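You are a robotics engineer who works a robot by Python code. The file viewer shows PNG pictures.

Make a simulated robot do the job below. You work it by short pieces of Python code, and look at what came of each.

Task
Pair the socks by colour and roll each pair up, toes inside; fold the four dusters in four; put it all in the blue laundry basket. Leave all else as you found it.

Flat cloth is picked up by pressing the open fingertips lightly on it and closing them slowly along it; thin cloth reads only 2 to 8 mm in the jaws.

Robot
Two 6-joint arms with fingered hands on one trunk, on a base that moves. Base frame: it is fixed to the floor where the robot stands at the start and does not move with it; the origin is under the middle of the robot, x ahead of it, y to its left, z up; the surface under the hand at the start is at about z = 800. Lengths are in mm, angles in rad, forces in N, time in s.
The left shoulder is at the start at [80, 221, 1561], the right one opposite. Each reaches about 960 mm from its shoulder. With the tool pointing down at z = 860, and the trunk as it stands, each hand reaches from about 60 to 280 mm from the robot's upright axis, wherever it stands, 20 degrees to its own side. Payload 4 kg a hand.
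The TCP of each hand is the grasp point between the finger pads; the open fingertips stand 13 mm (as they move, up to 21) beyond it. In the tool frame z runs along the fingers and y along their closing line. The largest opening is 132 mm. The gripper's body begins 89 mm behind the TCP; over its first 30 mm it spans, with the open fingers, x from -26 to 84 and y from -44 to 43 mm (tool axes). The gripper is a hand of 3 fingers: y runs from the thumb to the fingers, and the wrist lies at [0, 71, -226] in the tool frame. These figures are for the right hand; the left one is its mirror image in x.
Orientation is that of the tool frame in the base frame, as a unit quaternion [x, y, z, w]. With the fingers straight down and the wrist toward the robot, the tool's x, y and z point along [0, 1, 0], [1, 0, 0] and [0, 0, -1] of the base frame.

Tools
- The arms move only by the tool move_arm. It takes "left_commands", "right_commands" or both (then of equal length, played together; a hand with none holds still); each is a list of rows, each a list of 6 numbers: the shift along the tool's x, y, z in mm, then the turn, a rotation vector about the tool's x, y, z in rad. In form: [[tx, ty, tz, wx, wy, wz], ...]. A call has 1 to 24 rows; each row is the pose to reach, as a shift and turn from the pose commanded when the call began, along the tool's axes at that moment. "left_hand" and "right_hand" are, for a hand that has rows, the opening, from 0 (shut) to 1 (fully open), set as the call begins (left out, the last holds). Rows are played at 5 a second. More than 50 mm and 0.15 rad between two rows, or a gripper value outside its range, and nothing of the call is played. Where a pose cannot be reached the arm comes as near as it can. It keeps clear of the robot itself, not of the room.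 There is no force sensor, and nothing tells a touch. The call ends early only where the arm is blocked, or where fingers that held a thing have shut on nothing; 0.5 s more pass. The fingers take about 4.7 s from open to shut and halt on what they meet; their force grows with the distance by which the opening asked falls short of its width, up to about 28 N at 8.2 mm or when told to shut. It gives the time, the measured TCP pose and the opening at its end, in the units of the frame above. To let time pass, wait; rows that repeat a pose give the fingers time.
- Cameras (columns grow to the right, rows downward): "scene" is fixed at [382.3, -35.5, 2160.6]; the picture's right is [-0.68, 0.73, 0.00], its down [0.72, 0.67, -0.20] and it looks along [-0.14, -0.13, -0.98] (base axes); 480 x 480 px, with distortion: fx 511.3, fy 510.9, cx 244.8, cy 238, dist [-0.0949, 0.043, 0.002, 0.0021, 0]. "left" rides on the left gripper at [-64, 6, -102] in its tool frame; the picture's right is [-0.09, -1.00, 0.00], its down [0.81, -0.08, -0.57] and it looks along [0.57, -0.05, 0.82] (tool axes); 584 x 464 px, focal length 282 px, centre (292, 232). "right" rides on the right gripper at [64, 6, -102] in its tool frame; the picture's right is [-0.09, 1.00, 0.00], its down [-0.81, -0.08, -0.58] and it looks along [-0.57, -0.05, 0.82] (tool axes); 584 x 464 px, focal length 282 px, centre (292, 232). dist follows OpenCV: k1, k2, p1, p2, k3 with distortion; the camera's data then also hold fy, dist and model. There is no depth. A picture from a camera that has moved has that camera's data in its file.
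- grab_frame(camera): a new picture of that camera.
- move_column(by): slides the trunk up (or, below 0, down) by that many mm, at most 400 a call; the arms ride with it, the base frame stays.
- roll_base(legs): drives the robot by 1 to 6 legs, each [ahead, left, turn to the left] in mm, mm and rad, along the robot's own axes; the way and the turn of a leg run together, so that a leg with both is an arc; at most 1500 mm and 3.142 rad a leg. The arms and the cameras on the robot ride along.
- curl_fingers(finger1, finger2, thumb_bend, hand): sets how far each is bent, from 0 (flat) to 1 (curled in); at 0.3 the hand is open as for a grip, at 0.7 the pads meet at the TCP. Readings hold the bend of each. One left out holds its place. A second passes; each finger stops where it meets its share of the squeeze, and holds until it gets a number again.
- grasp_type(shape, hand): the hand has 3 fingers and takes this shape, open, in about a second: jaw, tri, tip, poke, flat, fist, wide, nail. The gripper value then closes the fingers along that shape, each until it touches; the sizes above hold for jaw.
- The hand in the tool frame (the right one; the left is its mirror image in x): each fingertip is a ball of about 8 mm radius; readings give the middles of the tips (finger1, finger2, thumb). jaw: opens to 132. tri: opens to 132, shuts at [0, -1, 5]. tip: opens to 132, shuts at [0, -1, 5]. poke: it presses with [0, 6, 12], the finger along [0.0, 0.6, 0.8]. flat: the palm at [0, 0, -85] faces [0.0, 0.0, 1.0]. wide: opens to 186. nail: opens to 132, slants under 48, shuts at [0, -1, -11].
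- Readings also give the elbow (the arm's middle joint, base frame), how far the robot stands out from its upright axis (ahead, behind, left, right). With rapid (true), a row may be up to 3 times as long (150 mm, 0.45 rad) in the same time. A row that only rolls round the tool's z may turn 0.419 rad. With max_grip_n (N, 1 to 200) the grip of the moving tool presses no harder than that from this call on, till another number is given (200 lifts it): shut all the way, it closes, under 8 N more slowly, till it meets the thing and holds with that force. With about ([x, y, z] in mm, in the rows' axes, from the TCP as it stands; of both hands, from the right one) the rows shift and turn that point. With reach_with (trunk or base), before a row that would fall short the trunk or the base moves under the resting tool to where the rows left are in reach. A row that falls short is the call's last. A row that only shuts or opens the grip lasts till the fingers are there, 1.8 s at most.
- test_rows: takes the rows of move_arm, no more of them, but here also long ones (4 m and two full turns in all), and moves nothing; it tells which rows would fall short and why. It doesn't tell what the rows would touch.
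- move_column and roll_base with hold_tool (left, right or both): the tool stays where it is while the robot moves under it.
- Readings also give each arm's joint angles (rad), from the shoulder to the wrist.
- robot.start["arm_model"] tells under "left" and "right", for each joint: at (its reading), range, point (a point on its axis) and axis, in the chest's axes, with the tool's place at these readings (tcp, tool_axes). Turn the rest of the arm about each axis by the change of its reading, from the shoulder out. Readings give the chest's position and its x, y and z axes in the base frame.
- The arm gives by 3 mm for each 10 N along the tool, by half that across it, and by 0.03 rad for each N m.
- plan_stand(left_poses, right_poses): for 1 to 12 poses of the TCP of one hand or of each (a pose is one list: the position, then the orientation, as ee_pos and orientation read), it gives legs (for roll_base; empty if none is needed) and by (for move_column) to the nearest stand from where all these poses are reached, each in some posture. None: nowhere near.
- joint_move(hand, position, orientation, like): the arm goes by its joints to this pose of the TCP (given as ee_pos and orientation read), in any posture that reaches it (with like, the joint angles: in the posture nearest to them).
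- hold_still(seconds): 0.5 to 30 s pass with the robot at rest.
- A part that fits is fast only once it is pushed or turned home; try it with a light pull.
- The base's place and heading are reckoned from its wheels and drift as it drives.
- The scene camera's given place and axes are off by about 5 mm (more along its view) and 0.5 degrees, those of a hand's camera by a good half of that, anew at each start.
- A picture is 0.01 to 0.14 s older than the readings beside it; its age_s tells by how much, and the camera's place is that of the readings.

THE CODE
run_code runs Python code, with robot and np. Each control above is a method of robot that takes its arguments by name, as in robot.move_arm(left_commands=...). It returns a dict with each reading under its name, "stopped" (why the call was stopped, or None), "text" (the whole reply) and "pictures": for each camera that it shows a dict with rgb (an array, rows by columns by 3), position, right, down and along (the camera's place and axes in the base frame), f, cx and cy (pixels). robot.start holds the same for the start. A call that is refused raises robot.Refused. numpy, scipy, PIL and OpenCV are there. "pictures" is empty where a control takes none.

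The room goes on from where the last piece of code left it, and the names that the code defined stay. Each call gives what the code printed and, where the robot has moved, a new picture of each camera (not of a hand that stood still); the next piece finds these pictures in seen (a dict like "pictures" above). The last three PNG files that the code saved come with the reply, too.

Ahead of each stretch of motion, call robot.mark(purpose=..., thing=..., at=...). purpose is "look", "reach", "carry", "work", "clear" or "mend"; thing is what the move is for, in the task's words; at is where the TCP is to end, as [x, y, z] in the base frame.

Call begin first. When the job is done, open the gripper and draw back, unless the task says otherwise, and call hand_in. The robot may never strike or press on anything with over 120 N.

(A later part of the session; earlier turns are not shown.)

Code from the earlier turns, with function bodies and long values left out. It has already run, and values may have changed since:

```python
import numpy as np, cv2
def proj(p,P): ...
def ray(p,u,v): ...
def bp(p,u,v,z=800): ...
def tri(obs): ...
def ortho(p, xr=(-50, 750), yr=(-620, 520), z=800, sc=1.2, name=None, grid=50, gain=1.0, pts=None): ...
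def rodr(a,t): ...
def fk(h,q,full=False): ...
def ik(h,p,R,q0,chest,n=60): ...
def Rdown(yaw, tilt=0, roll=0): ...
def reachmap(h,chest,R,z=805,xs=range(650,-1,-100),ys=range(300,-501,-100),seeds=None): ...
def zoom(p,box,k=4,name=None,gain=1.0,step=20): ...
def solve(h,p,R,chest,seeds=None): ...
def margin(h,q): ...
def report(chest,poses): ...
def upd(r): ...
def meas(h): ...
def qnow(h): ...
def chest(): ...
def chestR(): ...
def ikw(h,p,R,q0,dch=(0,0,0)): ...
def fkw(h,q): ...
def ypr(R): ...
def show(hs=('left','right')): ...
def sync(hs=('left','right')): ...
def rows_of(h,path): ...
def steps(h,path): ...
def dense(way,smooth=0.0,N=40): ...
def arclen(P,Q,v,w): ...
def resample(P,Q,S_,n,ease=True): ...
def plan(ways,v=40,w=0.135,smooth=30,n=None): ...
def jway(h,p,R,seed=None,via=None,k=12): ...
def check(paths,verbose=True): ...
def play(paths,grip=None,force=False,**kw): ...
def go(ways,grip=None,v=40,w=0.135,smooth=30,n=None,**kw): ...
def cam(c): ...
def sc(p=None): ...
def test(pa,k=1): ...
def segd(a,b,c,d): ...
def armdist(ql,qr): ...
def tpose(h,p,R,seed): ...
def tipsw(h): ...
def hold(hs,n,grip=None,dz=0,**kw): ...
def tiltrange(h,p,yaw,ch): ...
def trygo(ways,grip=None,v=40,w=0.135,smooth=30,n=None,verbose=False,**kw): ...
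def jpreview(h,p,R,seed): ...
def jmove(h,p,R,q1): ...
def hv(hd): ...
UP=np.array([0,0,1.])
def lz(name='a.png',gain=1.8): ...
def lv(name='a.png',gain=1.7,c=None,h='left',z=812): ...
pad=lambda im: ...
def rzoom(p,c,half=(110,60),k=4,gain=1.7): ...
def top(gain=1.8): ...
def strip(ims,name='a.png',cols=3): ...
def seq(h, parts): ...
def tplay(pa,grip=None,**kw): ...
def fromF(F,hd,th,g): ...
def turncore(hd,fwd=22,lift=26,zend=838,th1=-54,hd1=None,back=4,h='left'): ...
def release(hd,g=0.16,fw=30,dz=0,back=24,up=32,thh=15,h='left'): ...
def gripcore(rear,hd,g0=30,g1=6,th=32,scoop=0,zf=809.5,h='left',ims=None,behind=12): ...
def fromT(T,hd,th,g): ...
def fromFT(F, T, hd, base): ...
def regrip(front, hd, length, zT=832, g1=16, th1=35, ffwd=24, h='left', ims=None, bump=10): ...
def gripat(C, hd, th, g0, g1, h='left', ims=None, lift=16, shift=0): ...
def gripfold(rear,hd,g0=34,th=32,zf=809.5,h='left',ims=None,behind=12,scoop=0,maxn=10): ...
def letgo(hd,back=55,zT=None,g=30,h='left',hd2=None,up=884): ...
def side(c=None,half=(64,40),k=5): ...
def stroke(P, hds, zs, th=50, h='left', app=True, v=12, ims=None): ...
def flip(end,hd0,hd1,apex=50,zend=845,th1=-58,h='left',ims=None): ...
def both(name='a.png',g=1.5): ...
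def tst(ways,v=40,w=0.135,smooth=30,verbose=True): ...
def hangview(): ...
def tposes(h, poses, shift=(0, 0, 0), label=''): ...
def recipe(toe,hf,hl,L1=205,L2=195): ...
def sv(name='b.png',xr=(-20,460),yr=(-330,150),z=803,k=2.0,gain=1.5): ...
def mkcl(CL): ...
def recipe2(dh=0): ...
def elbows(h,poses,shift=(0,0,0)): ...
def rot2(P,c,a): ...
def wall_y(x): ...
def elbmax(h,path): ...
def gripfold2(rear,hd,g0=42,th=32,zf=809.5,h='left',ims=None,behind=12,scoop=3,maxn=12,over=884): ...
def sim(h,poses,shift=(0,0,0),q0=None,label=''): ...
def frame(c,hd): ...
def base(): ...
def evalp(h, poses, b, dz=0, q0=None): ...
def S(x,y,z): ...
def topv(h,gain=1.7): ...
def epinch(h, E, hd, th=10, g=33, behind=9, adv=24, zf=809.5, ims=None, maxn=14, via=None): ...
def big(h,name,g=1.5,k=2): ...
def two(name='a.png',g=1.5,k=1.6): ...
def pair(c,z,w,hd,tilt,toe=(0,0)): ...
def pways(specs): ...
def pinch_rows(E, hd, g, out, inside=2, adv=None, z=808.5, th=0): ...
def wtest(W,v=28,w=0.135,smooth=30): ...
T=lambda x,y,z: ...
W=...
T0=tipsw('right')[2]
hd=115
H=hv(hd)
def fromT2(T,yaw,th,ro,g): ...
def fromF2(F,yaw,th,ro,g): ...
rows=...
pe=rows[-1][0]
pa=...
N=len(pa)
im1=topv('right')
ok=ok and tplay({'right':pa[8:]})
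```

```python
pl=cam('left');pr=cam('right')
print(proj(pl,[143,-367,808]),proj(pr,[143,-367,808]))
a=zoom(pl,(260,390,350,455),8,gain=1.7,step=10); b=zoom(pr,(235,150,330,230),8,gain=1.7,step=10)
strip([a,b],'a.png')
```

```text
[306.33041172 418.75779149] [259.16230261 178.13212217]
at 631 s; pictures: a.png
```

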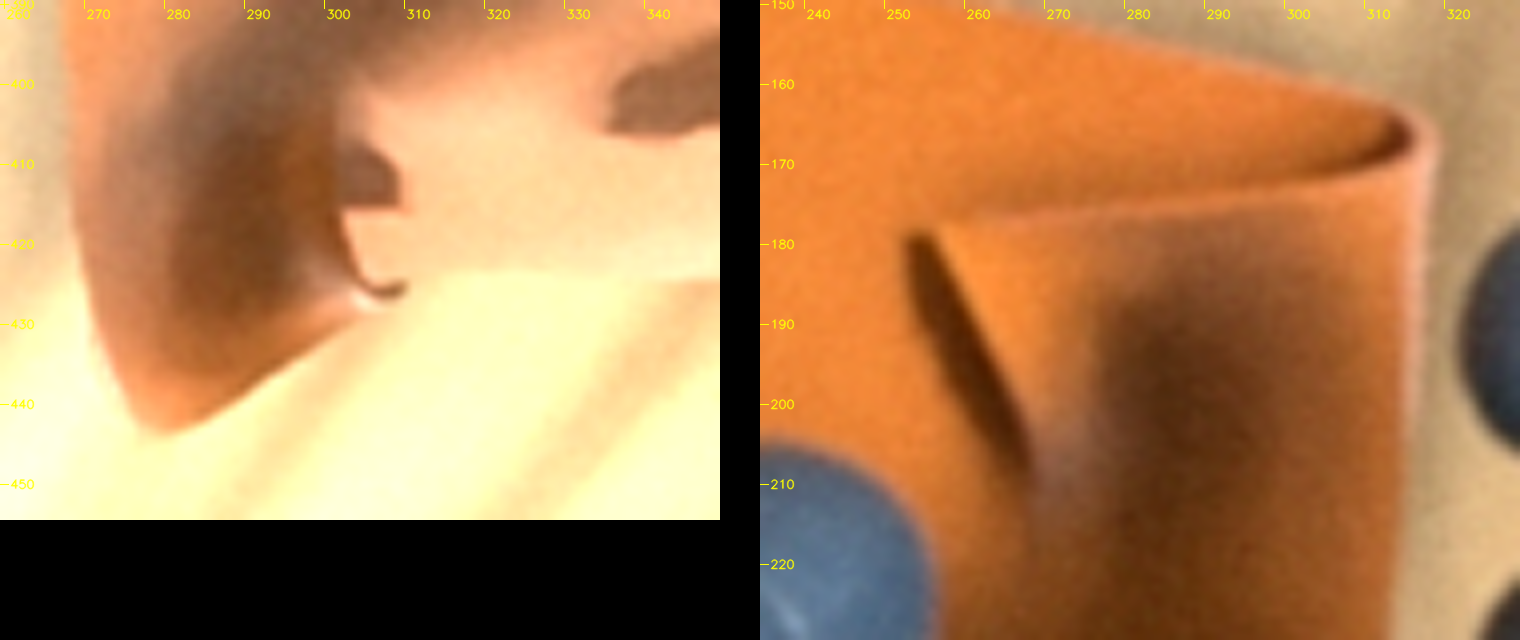

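```python
print(tri([(pl,310,425),(pr,255.5,177.5)]))
print(tri([(pl,279,443),(pr,316,172)]))
print(tri([(pl,301,418),(pr,267,203)]))
print(tri([(pl,304,427),(pr,261,188)]))
print(pl['position'],pr['position'])
```

```text
(array([ 146.3592215 , -368.85073989,  812.55306247]), [array([-0.1, -0. ]), array([-0.1,  0. ])])
(array([ 117.36321832, -379.14452615,  823.44047429]), [array([-0.7,  0.4]), array([-1.3,  0. ])])
(array([ 136.05932458, -353.88658333,  812.18052764]), [array([ 1.1, -0.4]), array([ 1.7, -0.2])])
(array([ 141.26529611, -364.4685682 ,  815.32004989]), [array([ 1.9, -0.6]), array([ 3.1, -0.4])])
[ 74.  -73.9 922. ] [ 182.3 -422.8  958. ]
at 631 s; pictures: none, as the robot has not moved
```

```python
robot.mark(purpose='reach',thing='orange duster, near right corner',at=[120,-364,818])
hd=11;H=hv(hd);th=-20;g=36
T0=np.array([160,-356.5,811.4]);p0,R0=fromT(T0,hd,th,g)
n=6;rows=[fromT(T0-33*H*min(1,(i+1)/5.3),hd,th,g+(3-g)*(i+1)/n) for i in range(n)]
print(p0,rows[-1][0],robot.test_rows(right_commands=rows_of('right',[(p0,R0),rows[-1]]))['text'][:300])
ims=[]
ok=trygo({'right':[(p0+UP*16+2*H,R0),(p0,R0)]},grip={'right':g/132},v=14,w=0.14,smooth=10,verbose=True)
ims.append(topv('right')); ims.append(zoom(cam('left'),(230,380,390,464),4,gain=1.5,step=0));strip(ims,'a.png'); show(['right'])
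```

```text
[ 136.43739392 -361.08010665  824.39331435] [ 119.26375591 -364.41832372  818.74998199] every row is in reach
right fingertips at the last pose, as now bent (base frame): [[98.0, -380.0, 822.0], [94.0, -357.0, 822.0], [140.0, -360.0, 807.0]]
right n 3 err 0.2@2 margin 0.31 dq 0.10 step 12 0.081 zmin 824 wrist xmax 148 ymax -359 zmin 1061 qend [0.26, -0.33, 2.05, 0.15, -1.41, 2.69]
t 632.4 stopped None chest [-178.9, -72.6, 1411.4]
right [ 135.7 -360.8  825. ] [-1.688e+02 -2.000e+01 -1.000e-01] cmd [ 136.4 -361.1  824.4] gap 36.5 q [0.26, -0.34, 2.07, 0.15, -1.41, 2.69] tips [[11.6, 25.7, 4.9], [-11.6, 25.1, 5.0], [0.1, -26.8, 4.5]]
at 632 s; pictures: scene, right, a.png
```

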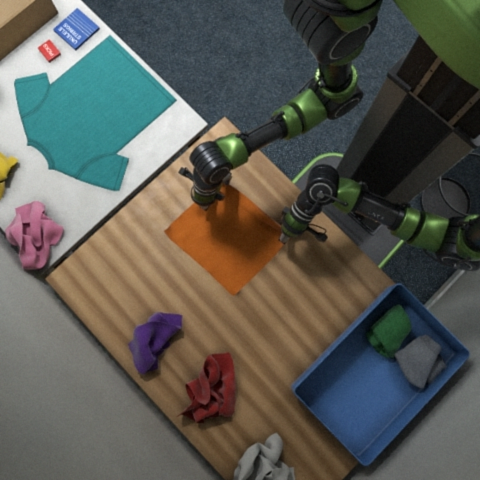

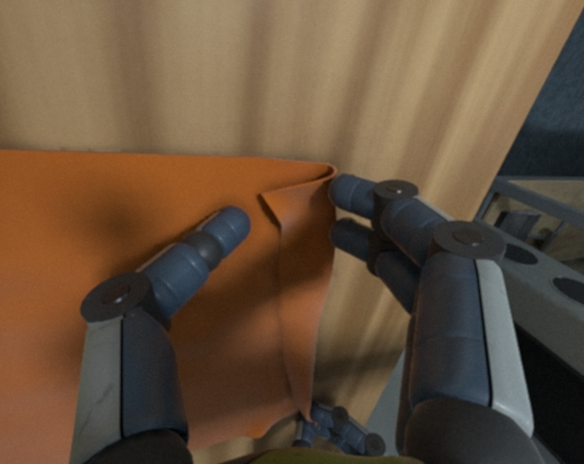

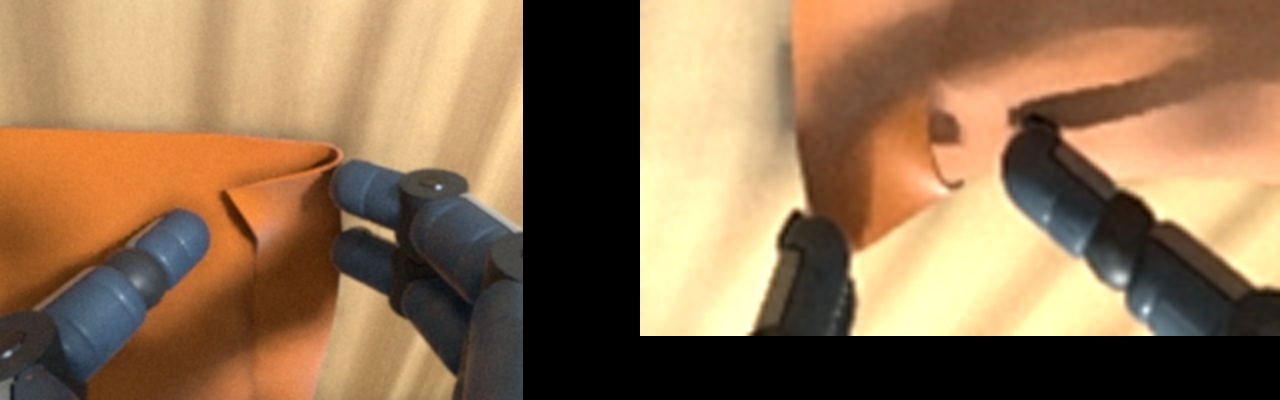

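```python
rows=[fromT(T0+np.array([0,-2.5,-0.7])-33*H*min(1,(i+1)/5.3),hd,th,g+(3-g)*(i+1)/n) for i in range(n)]
rows.append(rows[-1])
ok=tplay({'right':rows},{'right':0},max_grip_n=16)
ims=[topv('right'),zoom(cam('left'),(230,380,390,464),4,gain=1.5,step=0)];strip(ims,'a.png'); show(['right'])
```

```text
t 634.5 stopped None chest [-179.0, -72.4, 1411.4]
right [ 118.9 -366.3  819. ] [-1.687e+02 -1.990e+01 -1.000e-01] cmd [ 119.3 -366.9  818. ] gap 0.0 q [0.3, -0.38, 2.08, 0.17, -1.39, 2.64] tips [[12.0, 5.5, 6.6], [-11.7, 8.3, 7.7], [0.4, -6.0, 6.2]]
at 634 s; pictures: scene, right, a.png
```

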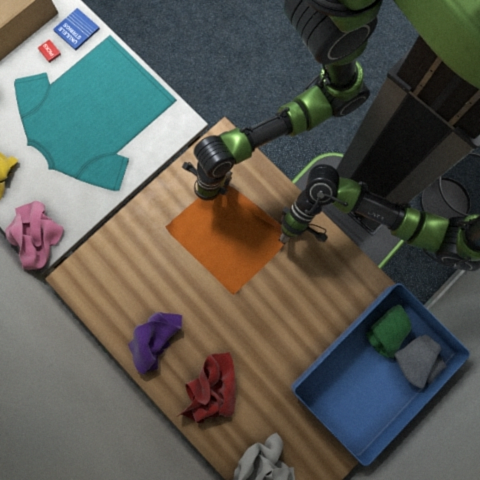

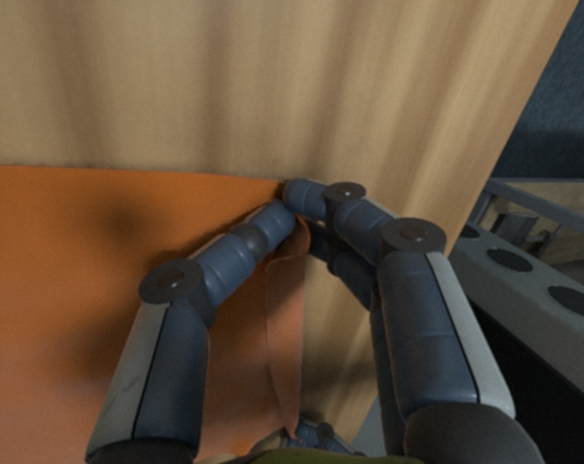

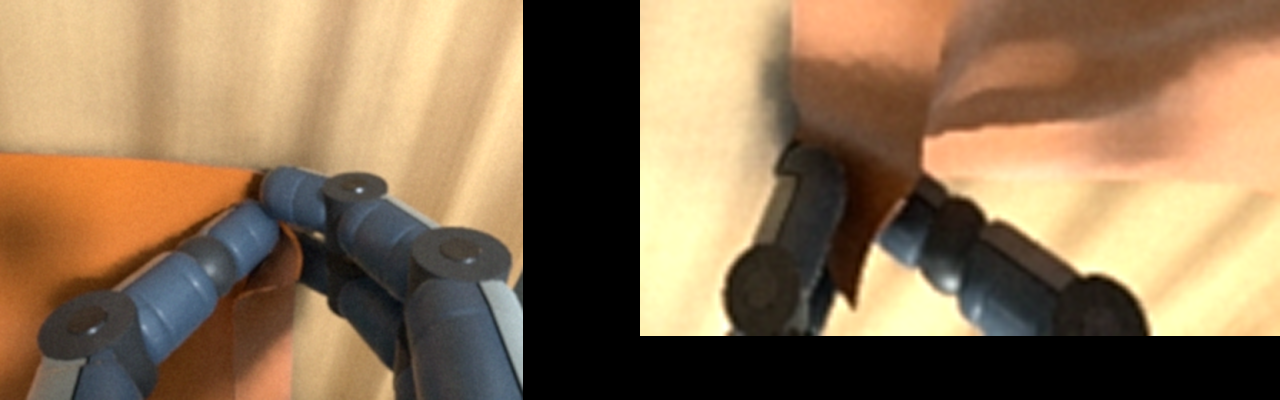

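```python
def LR(l,r,tl,tr,yl=182,yr=188): return (np.array(l,float),Rdown(yl,tl)),(np.array(r,float),Rdown(yr,tr))
S=[LR([108,-141,852],[122,-370,852],0,-21,184,191),LR([138,-144,890],[146,-375,890],-6,-22,184,190),LR([195,-147,908],[197,-379,908],-14,-23,182,188),LR([248,-149,884],[249,-381,884],-22,-25,180,186),LR([276,-149,846],[277,-382,846],-27,-27,180,185)]
W={'left':[s[0] for s in S],'right':[s[1] for s in S]}
wtest(W,v=18,smooth=20)
ortho(sc(),xr=(30,380),yr=(-420,-70),z=803,sc=2.5,name='c.png',gain=1.5,grid=20);None
```

```text
left n 15 err 0.2@14 margin 0.36 dq 0.10 step 18 0.045 zmin 829 wrist xmax 315 ymax -145 zmin 1051 qend [-0.62, 0.36, 1.33, -0.13, -1.51, -2.52]
right n 15 err 0.1@0 margin 0.15 dq 0.07 step 17 0.014 zmin 828 wrist xmax 316 ymax -365 zmin 1064 qend [0.2, 0.13, 1.65, 0.07, -1.56, 2.86]
    ['every row is in reach'] (171, array([-111.,  175., 1035.]))
at 634 s; pictures: scene, c.png
```

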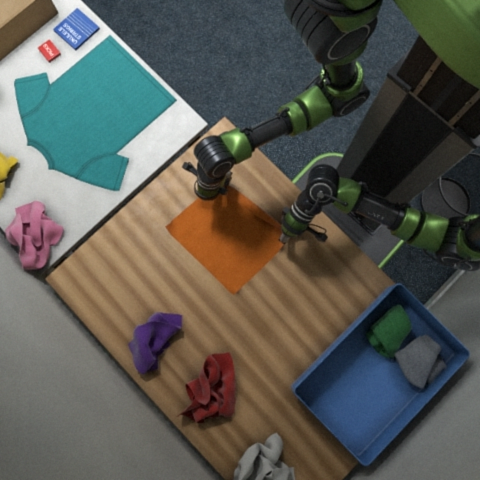

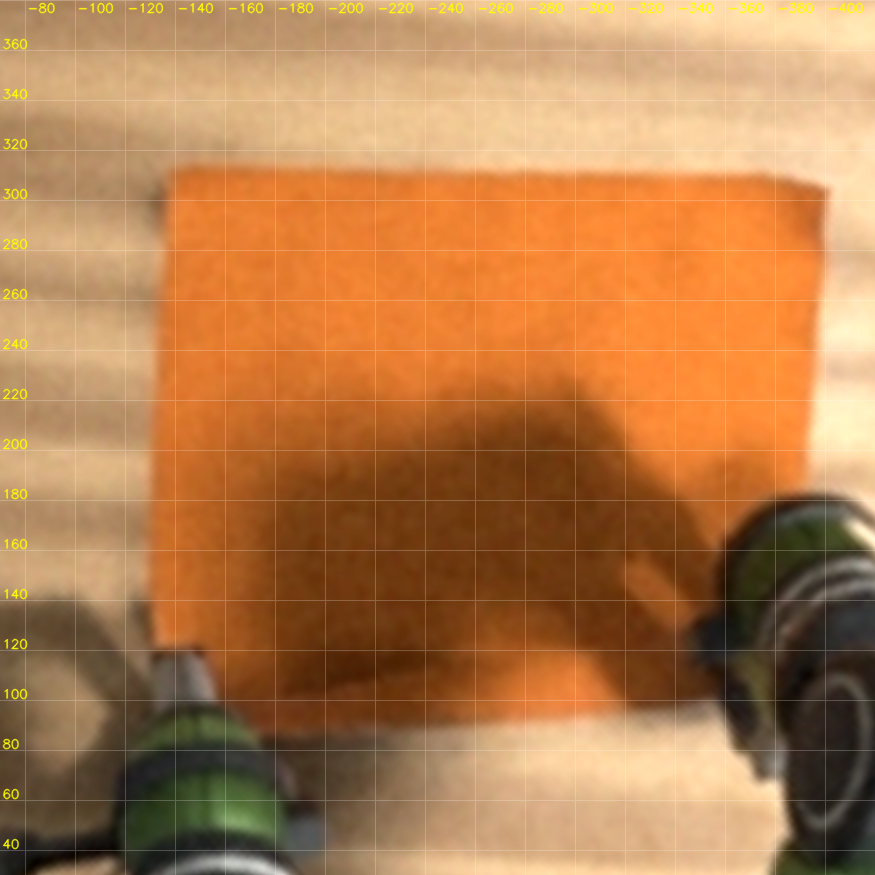

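```python
robot.mark(purpose='work',thing='orange duster: first fold',at=[270,-152,846])
S=[LR([106,-141,852],[118,-370,852],0,-21,184,191),LR([134,-144,890],[138,-376,890],-6,-22,184,190),LR([191,-148,908],[188,-381,908],-14,-23,182,188),LR([243,-151,884],[237,-384,884],-22,-25,180,186),LR([270,-152,846],[263,-386,846],-27,-27,180,184)]
W={'left':[s[0] for s in S],'right':[s[1] for s in S]}
ok=trygo(W,v=17,smooth=20); show(); two('a.png'); ortho(sc(),xr=(30,380),yr=(-440,-90),z=803,sc=2.5,name='c.png',gain=1.5,grid=20);None
```

```text
t 638.3 stopped None chest [-176.8, -73.2, 1411.4]
left [ 269.8 -151.6  846.4] [ 1.797e+02 -2.700e+01  1.000e-01] cmd [ 270. -152.  846.] gap 0.0 q [-0.63, 0.34, 1.37, -0.13, -1.52, -2.52] tips [[-12.3, 4.7, 5.2], [11.7, 5.6, 5.3], [0.1, -4.5, 3.6]]
right [ 262.9 -385.7  846.6] [-175.9  -26.8    0. ] cmd [ 263. -386.  846.] gap 0.0 q [0.22, 0.08, 1.72, 0.06, -1.58, 2.86] tips [[12.5, 0.3, 3.5], [-11.7, 8.3, 7.7], [0.7, -3.8, 5.2]]
at 638 s; pictures: scene, right, left, a.png, c.png
```

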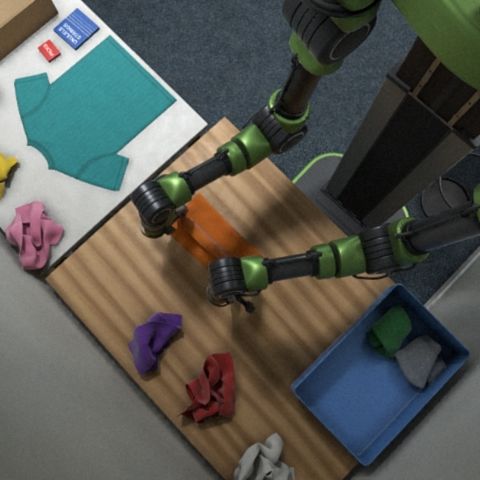

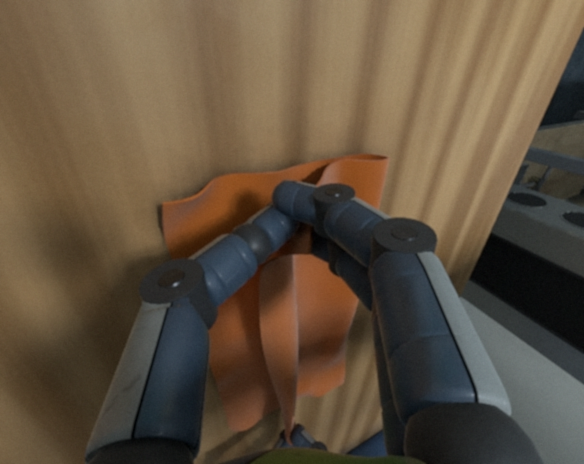

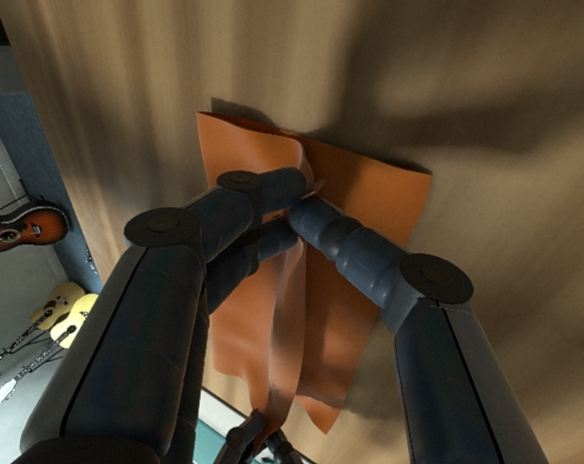

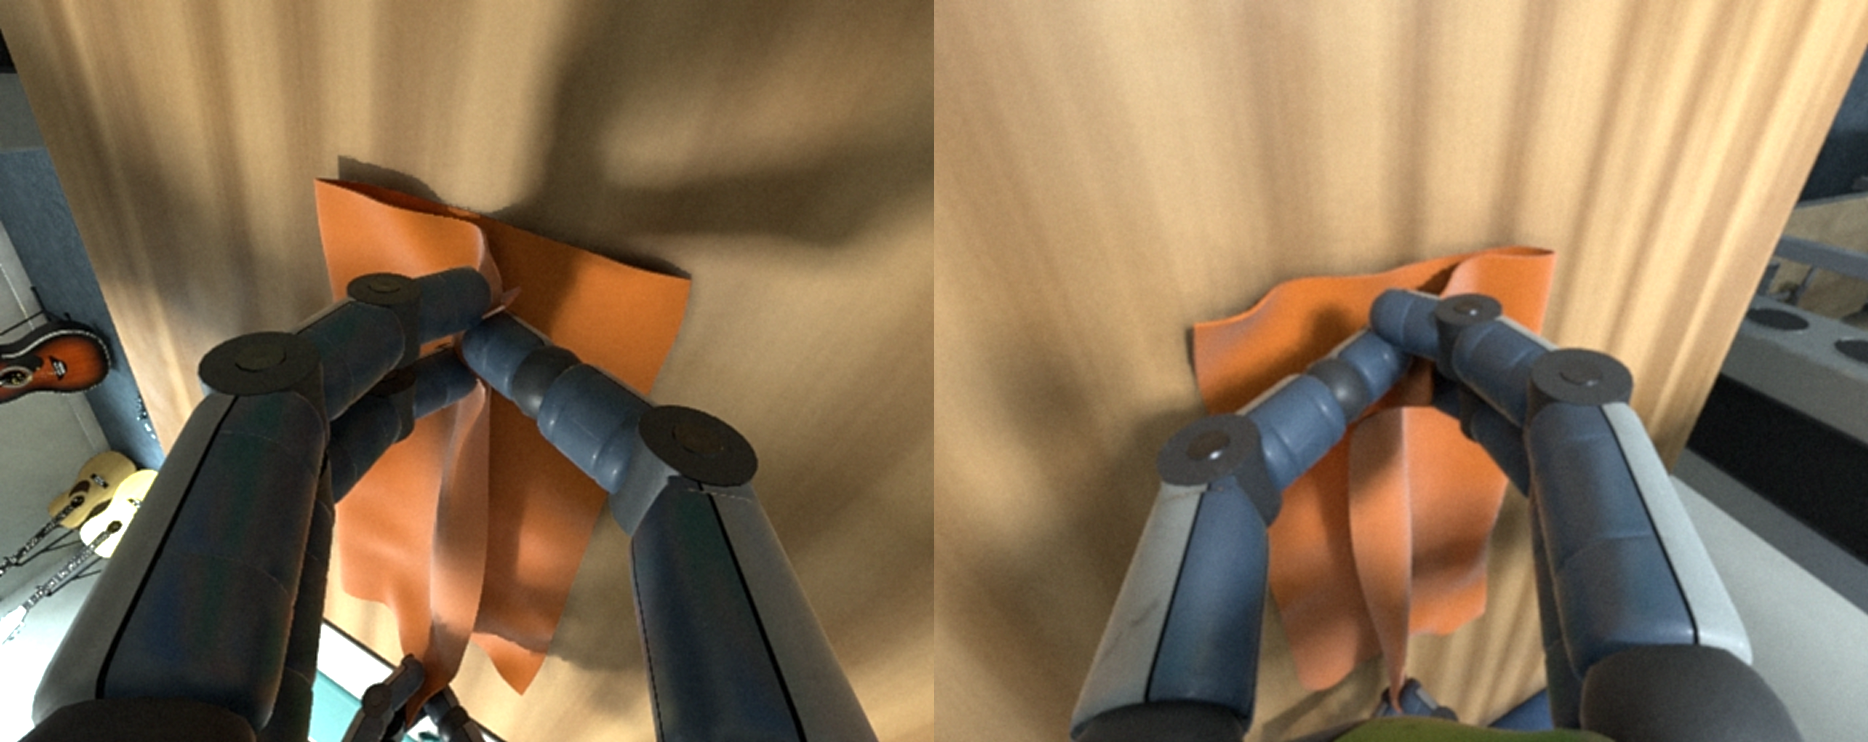

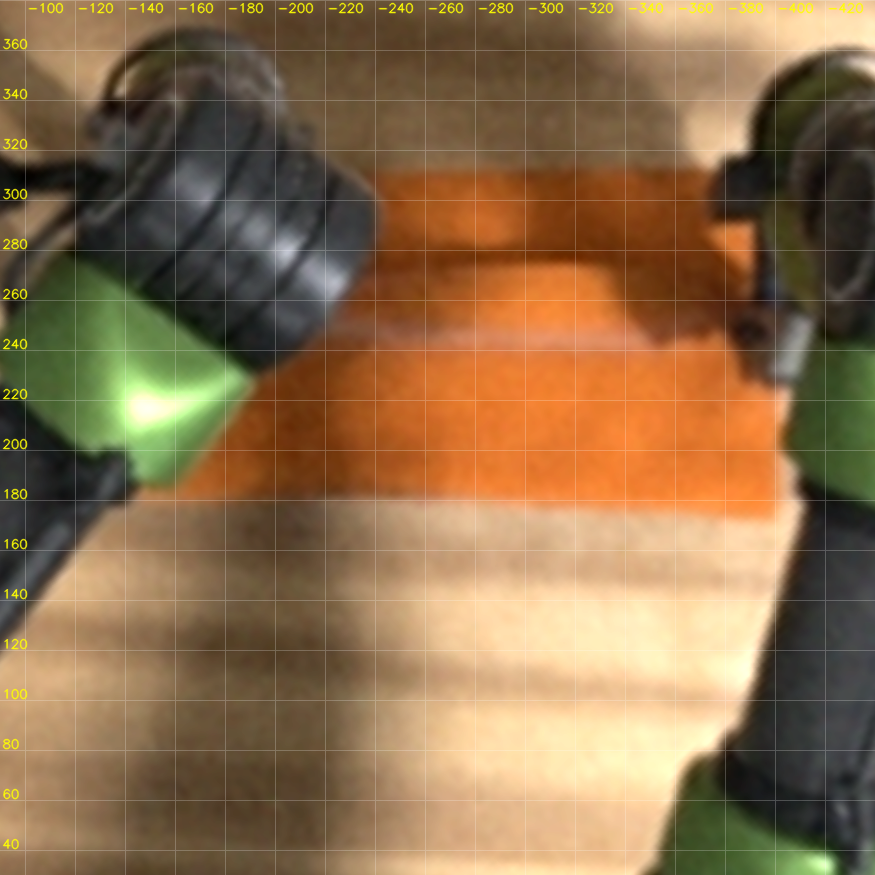

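```python
pl=cam('left');pr=cam('right')
for nm,p,u,v in [('FL',pl,431,174),('foldL',pl,197,112),('FR',pr,163,203),('foldR',pr,387,156)]:
    print(nm,np.round(bp(p,u,v,805),1))
print(tri([(pl,326,434),(pr,163,203)]),tri([(pl,431,174),(pr,233,431)]))
strip([zoom(pl,(250,130,370,250),5,gain=1.8,step=10),zoom(pr,(240,140,360,280),5,gain=1.8,step=10),zoom(pl,(215,380,335,464),5,gain=1.8,step=10),zoom(pr,(235,390,355,464),5,gain=1.8,step=10)],'a.png',cols=2)
```

```text
FL [ 315.5 -132.7  805. ]
foldL [ 181.2 -130.3  805. ]
FR [ 310.5 -388.5  805. ]
foldR [ 172. -387.  805.]
(array([ 312.03235146, -393.59823337,  816.42140702]), [array([-1.7, -1.1]), array([-4.3,  1. ])]) (array([ 314.06633663, -134.75335524,  798.78752412]), [array([-3.8, -0.9]), array([-1.6,  0.9])])
at 638 s; pictures: a.png
```

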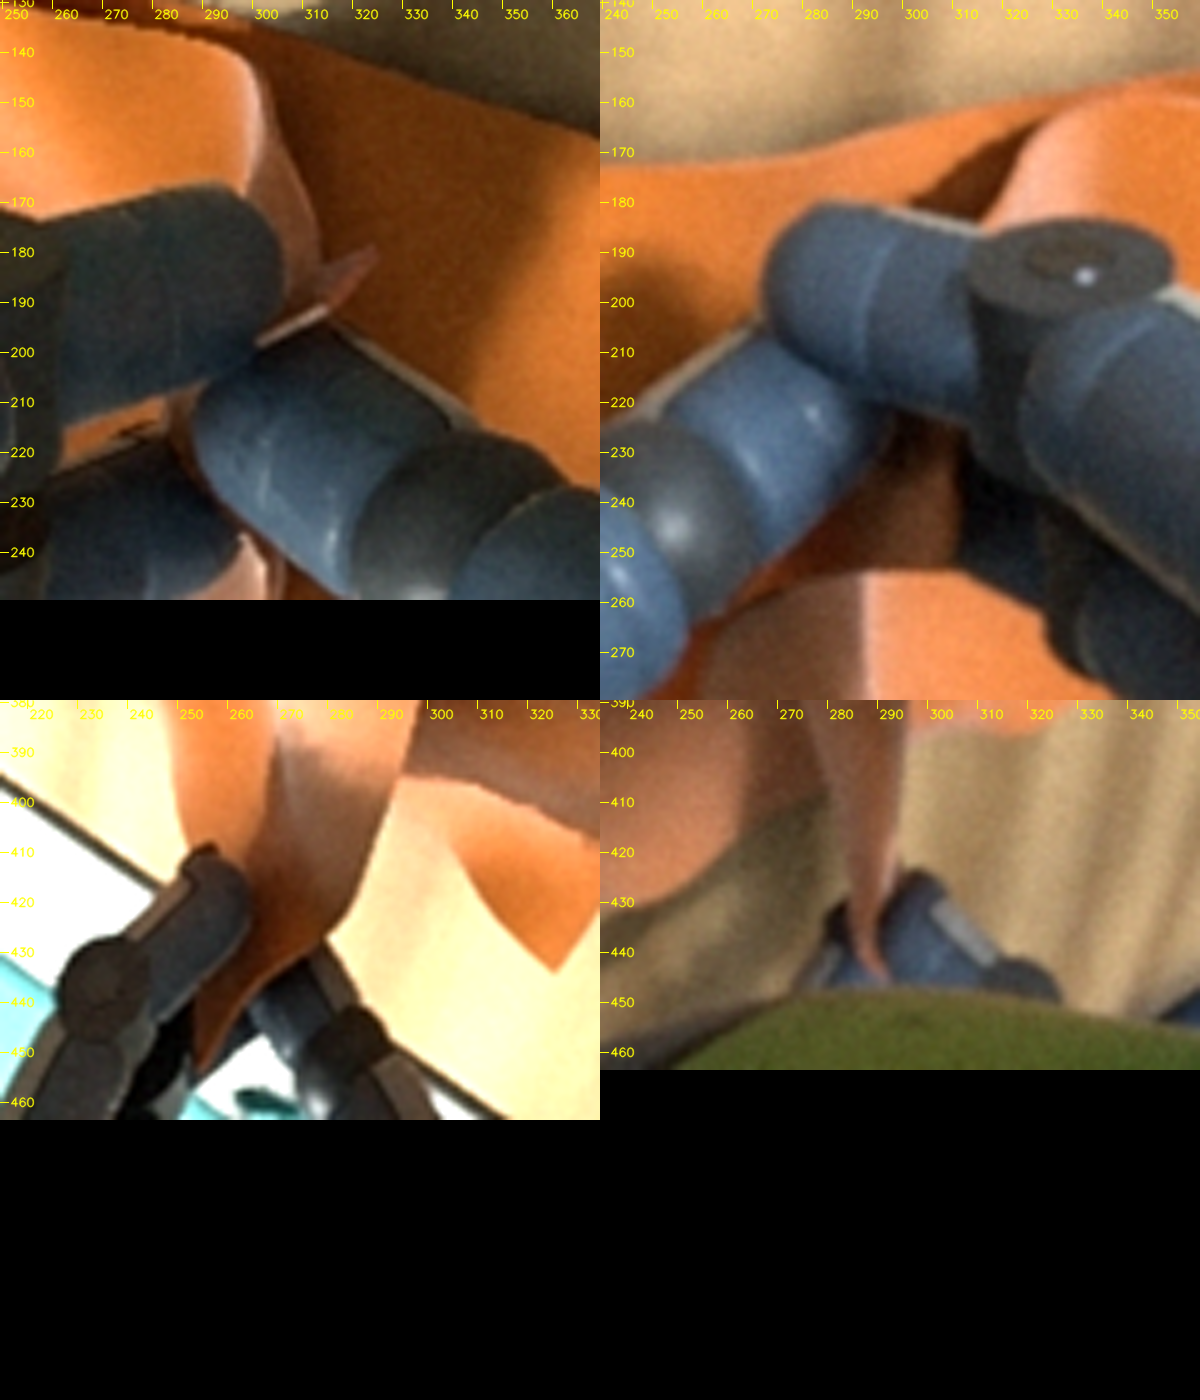

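```python
def release_fwd(h,P,yaw,t0=-15,zF=815,g=26,up=852,t1=0):
    # lay down at TCP P, then open while the fingers smooth the flap forward
    H=hv(yaw+180);R=Rdown(yaw,t0);F0=np.array(P,float)+R@np.array([0,8,5.])
    rows=[fromF2(np.r_[(F0+dx*H)[:2],z],yaw,t0+(t1-t0)*k,0,gg) for dx,z,k,gg in [(0,F0[2]-1,0.3,4),(2,zF+1,0.6,10),(7,zF,0.9,15),(14,zF,1,21),(23,zF,1,g),(32,zF+3,1,g),(39,zF+14,1,g)]]
    return (np.array(P,float),R),rows
(PL,rl)=release_fwd('left',[297,-148,821],180,t1=-3);(PR,rr)=release_fwd('right',[284,-383,821],185,t1=-3)
robot.mark(purpose='work',thing='orange duster: first fold',at=[297,-148,821])
ok=trygo({'left':[(np.array([288,-150,831.]),Rdown(180,-22)),PL],'right':[(np.array([277,-384,831.]),Rdown(184,-22)),PR]},v=10,smooth=10)
two('a.png')
if ok:
    robot.mark(purpose='clear',thing='orange duster',at=[345,-148,835])
    ok=tplay({'left':rl,'right':rr},{'left':28/132,'right':28/132})
two('b.png');show()
```

```text
t 642.2 stopped None chest [-176.9, -73.1, 1411.4]
left [ 347.9 -147.9  833.1] [179.9  -3.2   0.2] cmd [ 348.2 -148.   832.9] gap 30.8 q [-0.65, 0.29, 1.4, -0.4, -1.18, -2.43] tips [[-12.0, 22.2, 4.6], [12.1, 22.2, 5.6], [0.0, -24.7, 4.4]]
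right [ 334.8 -378.1  833. ] [-1.751e+02 -3.200e+00  1.000e-01] cmd [ 335.  -378.5  832.9] gap 29.0 q [0.23, 0.01, 1.75, 0.21, -1.14, 2.8] tips [[12.4, 22.2, 4.0], [-11.7, 21.3, 5.4], [-0.1, -22.3, 3.5]]
at 642 s; pictures: scene, right, left, a.png, b.png
```

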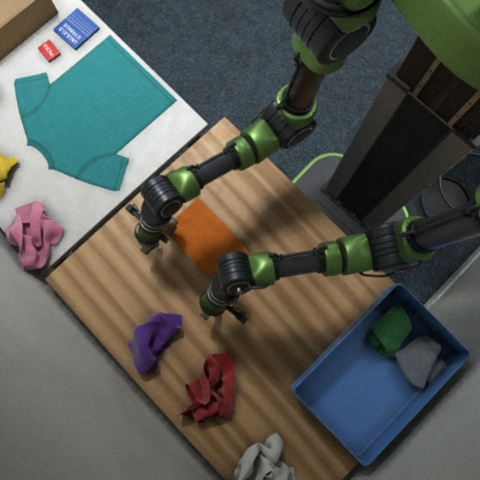

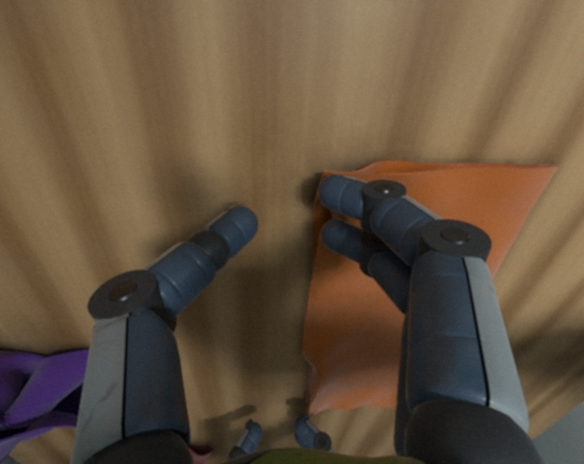

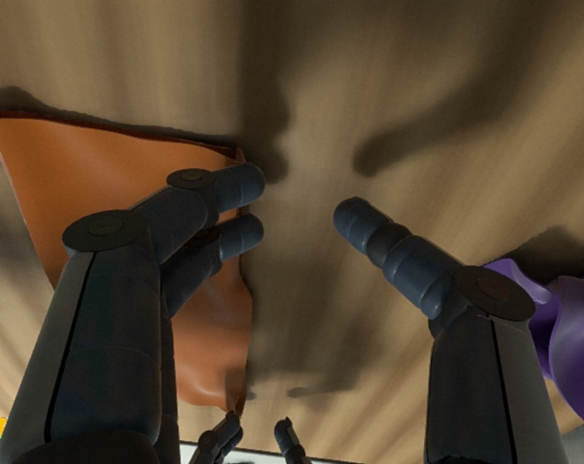

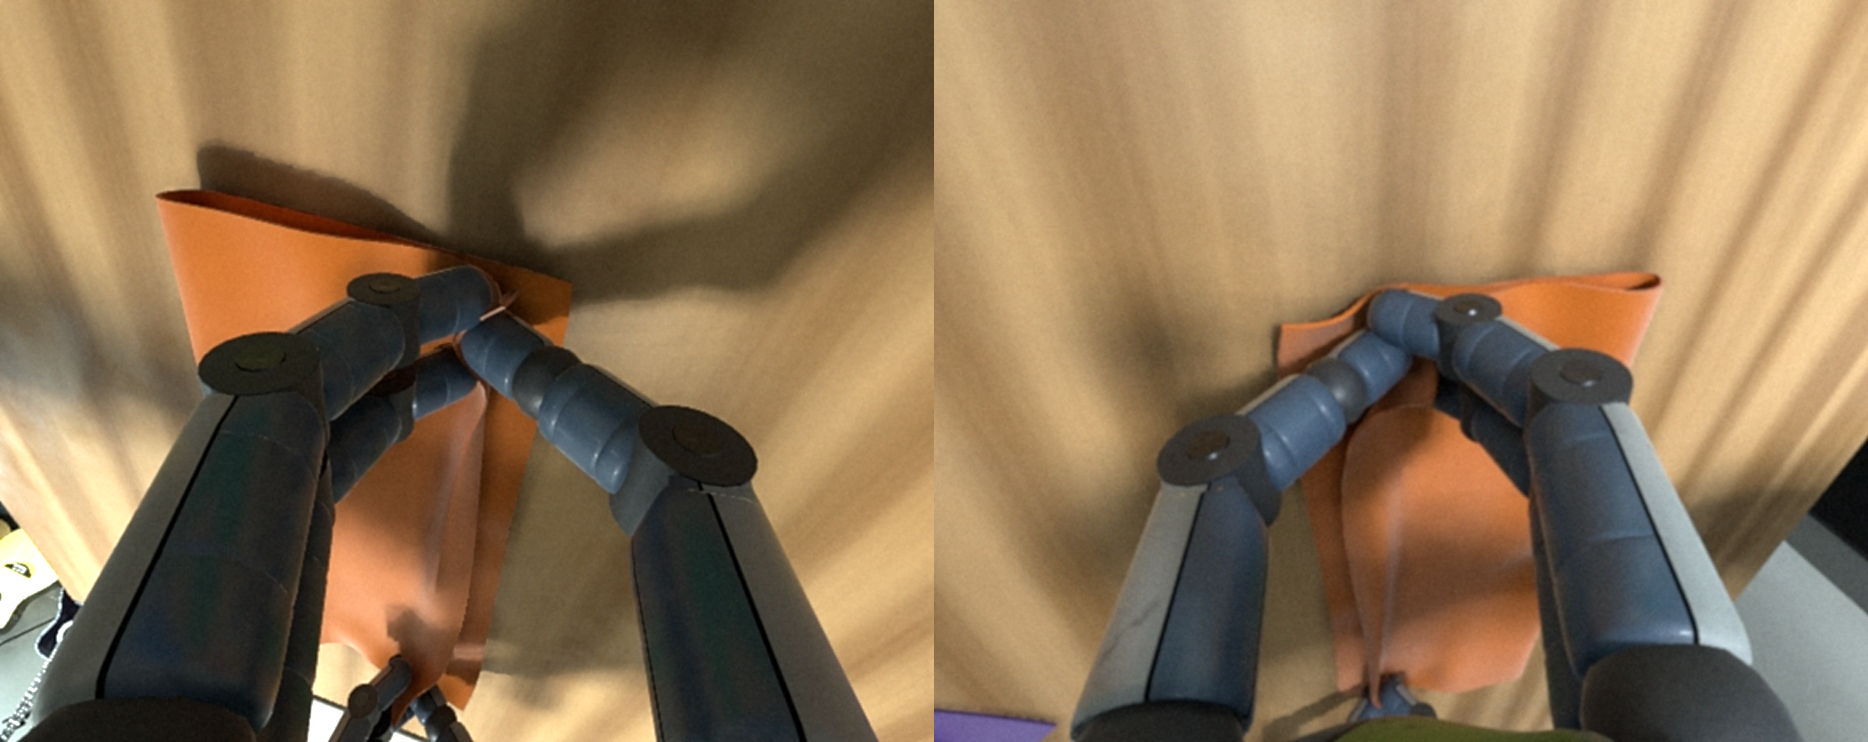

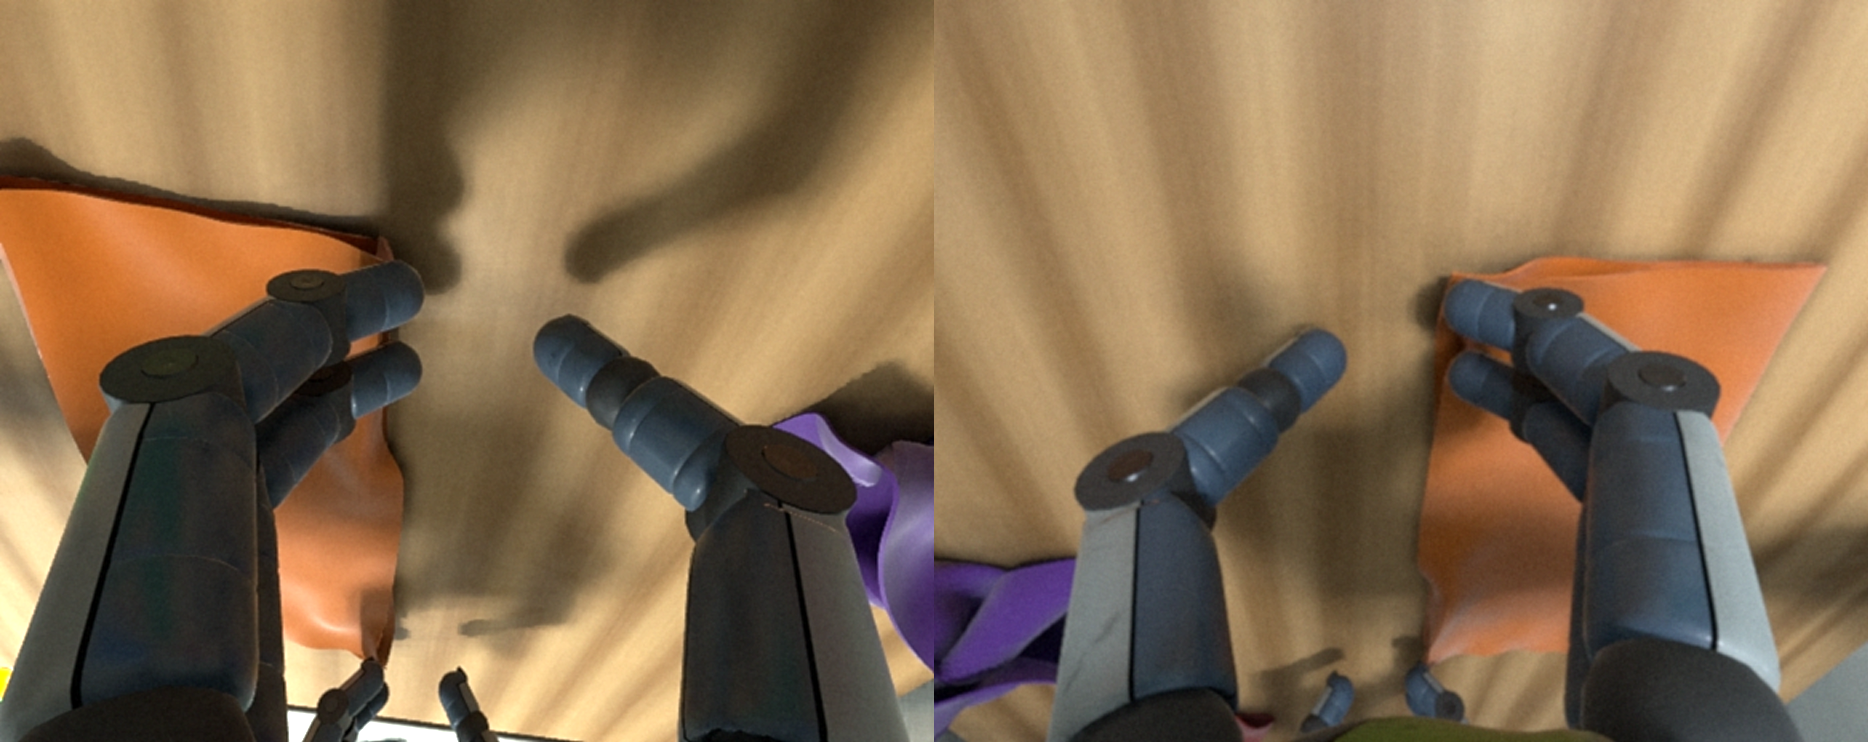

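```python
robot.mark(purpose='reach',thing='orange duster, right short edge',at=[250,-380,845])
W={'left':[(np.array([345,-135,866.]),Rdown(184,-3)),(np.array([300,-10,872.]),Rdown(205,0))],
   'right':[(np.array([330,-382,858.]),Rdown(200,-3)),(np.array([250,-380,846.]),Rdown(270,0))]}
ok=trygo(W,grip={'right':30/132},v=26,w=0.148,smooth=20,verbose=True); show(); lv('a.png',h='right',z=806); big('left','b.png',k=1.6)
ortho(sc(),xr=(130,380),yr=(-440,-90),z=805,sc=2.5,name='c.png',gain=1.5,grid=20);None
```

```text
left n 11 err 0.3@7 margin 0.58 dq 0.06 step 16 0.046 zmin 842 wrist xmax 288 ymax -40 zmin 1071 qend [-0.51, 0.02, 1.83, -0.56, -1.43, -2.23]
right n 11 err 0.0@1 margin 0.00 dq 0.16 step 14 0.148 zmin 841 wrist xmax 275 ymax -390 zmin 1070 qend [0.42, 0.01, 1.77, 0.7, -2.0, 1.38]
t 645.0 stopped None chest [-177.4, -72.8, 1411.4]
left [299.6  -9.2 872. ] [-155.     0.    -0.2] cmd [300. -10. 872.] gap 30.8 q [-0.51, 0.01, 1.85, -0.56, -1.43, -2.24] tips [[-12.0, 22.2, 4.6], [12.1, 22.2, 5.6], [0.0, -24.7, 4.4]]
right [ 249.7 -379.7  846.2] [-90.    0.2   0. ] cmd [ 250. -380.  846.] gap 30.5 q [0.42, 0.0, 1.78, 0.7, -2.0, 1.38] tips [[11.6, 22.6, 4.6], [-10.9, 23.0, 5.2], [0.1, -24.3, 4.4]]
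at 645 s; pictures: scene, right, left, a.png, b.png, c.png
```

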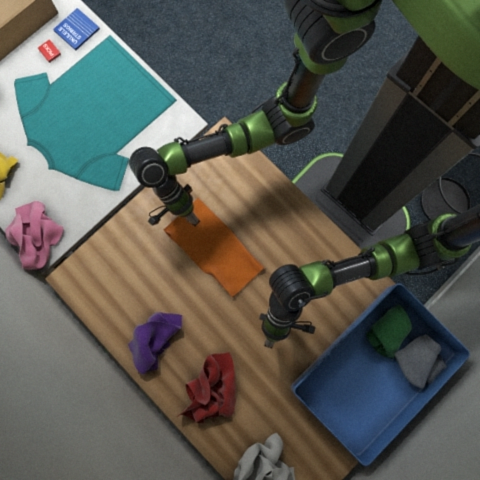

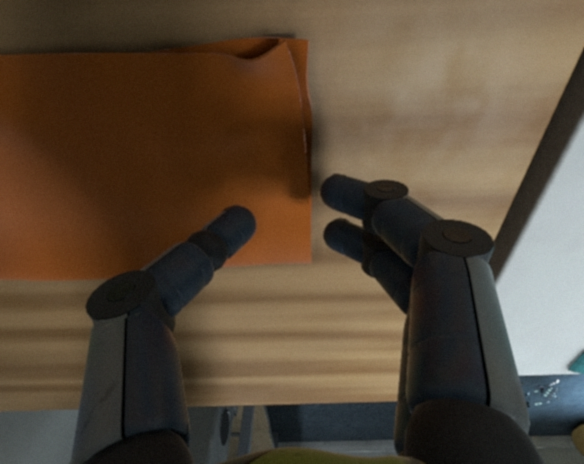

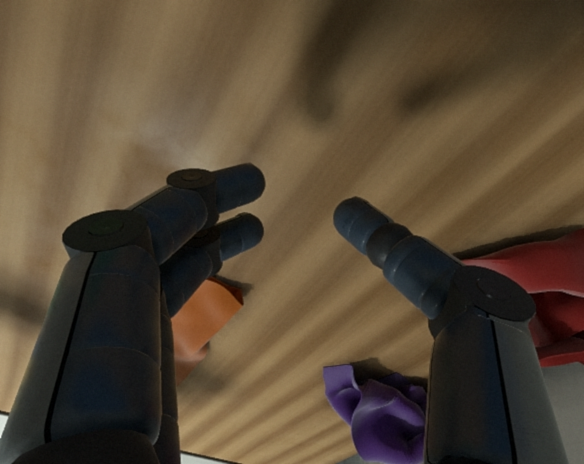

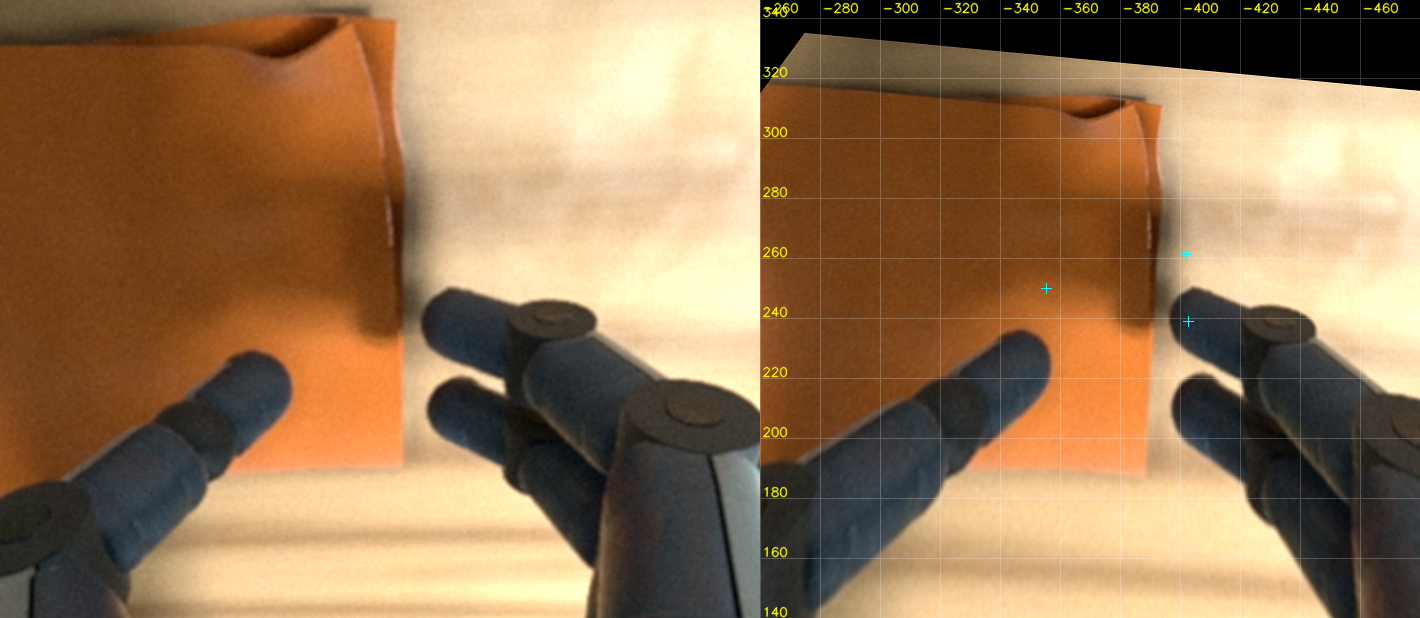

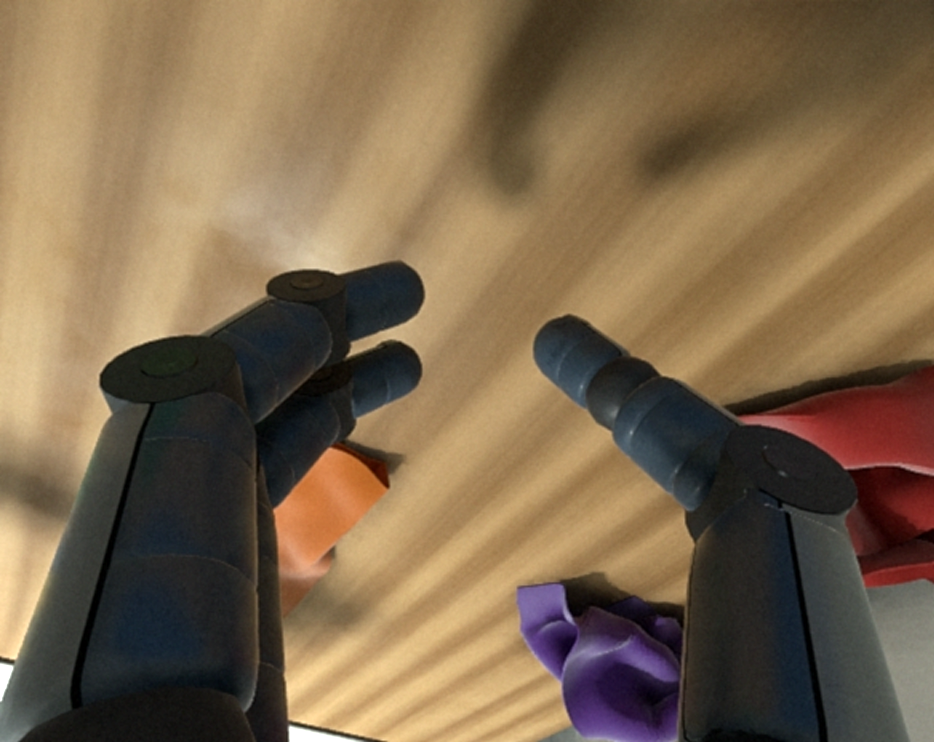

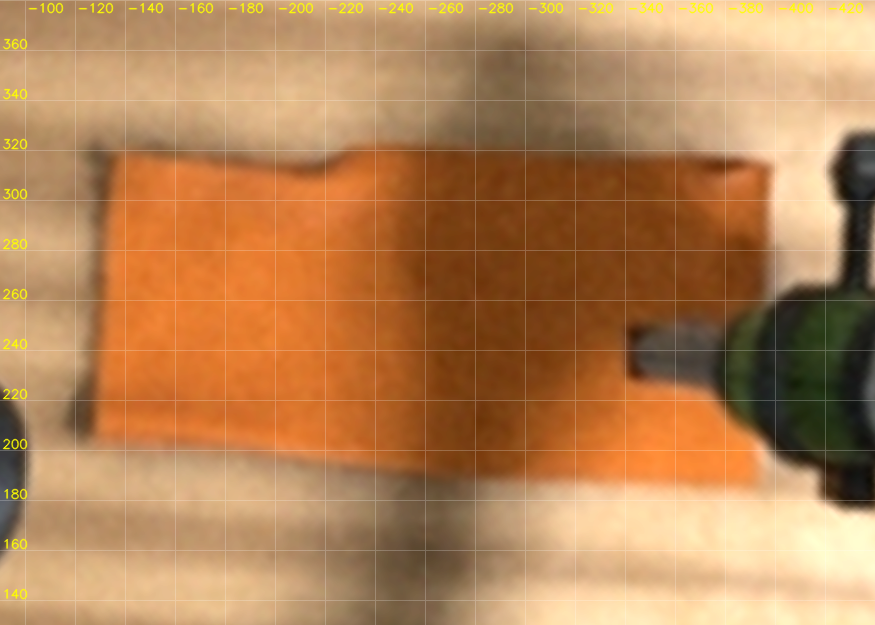

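```python
(p0,R0),rows=pinch_rows([262,-392],88,32,'F',inside=6,z=809.6,th=0)
print(p0,rows[-1][0])
ims=[]
ok=trygo({'right':[(p0+UP*14,R0),(p0,R0)]},grip={'right':32/132},v=14,smooth=8)
ims.append(topv('right'))
if ok: ok=tplay({'right':rows+[rows[-1]]},{'right':0},max_grip_n=16)
ims.append(topv('right'));strip(ims,'a.png');show(['right'])
```

```text
[ 263.0469849  -362.01827519  814.6       ] [ 263.0469849  -362.01827519  814.6       ]
t 649.8 stopped None chest [-177.8, -72.6, 1411.4]
right [ 263.  -361.8  816.3] [-91.9  -0.1   0.2] cmd [ 263.  -362.   814.6] gap 0.0 q [0.36, 0.01, 1.69, 0.69, -1.88, 1.39] tips [[12.4, 2.7, 5.3], [-12.2, 2.4, 4.7], [0.3, -11.4, 3.9]]
at 650 s; pictures: scene, right, a.png
```

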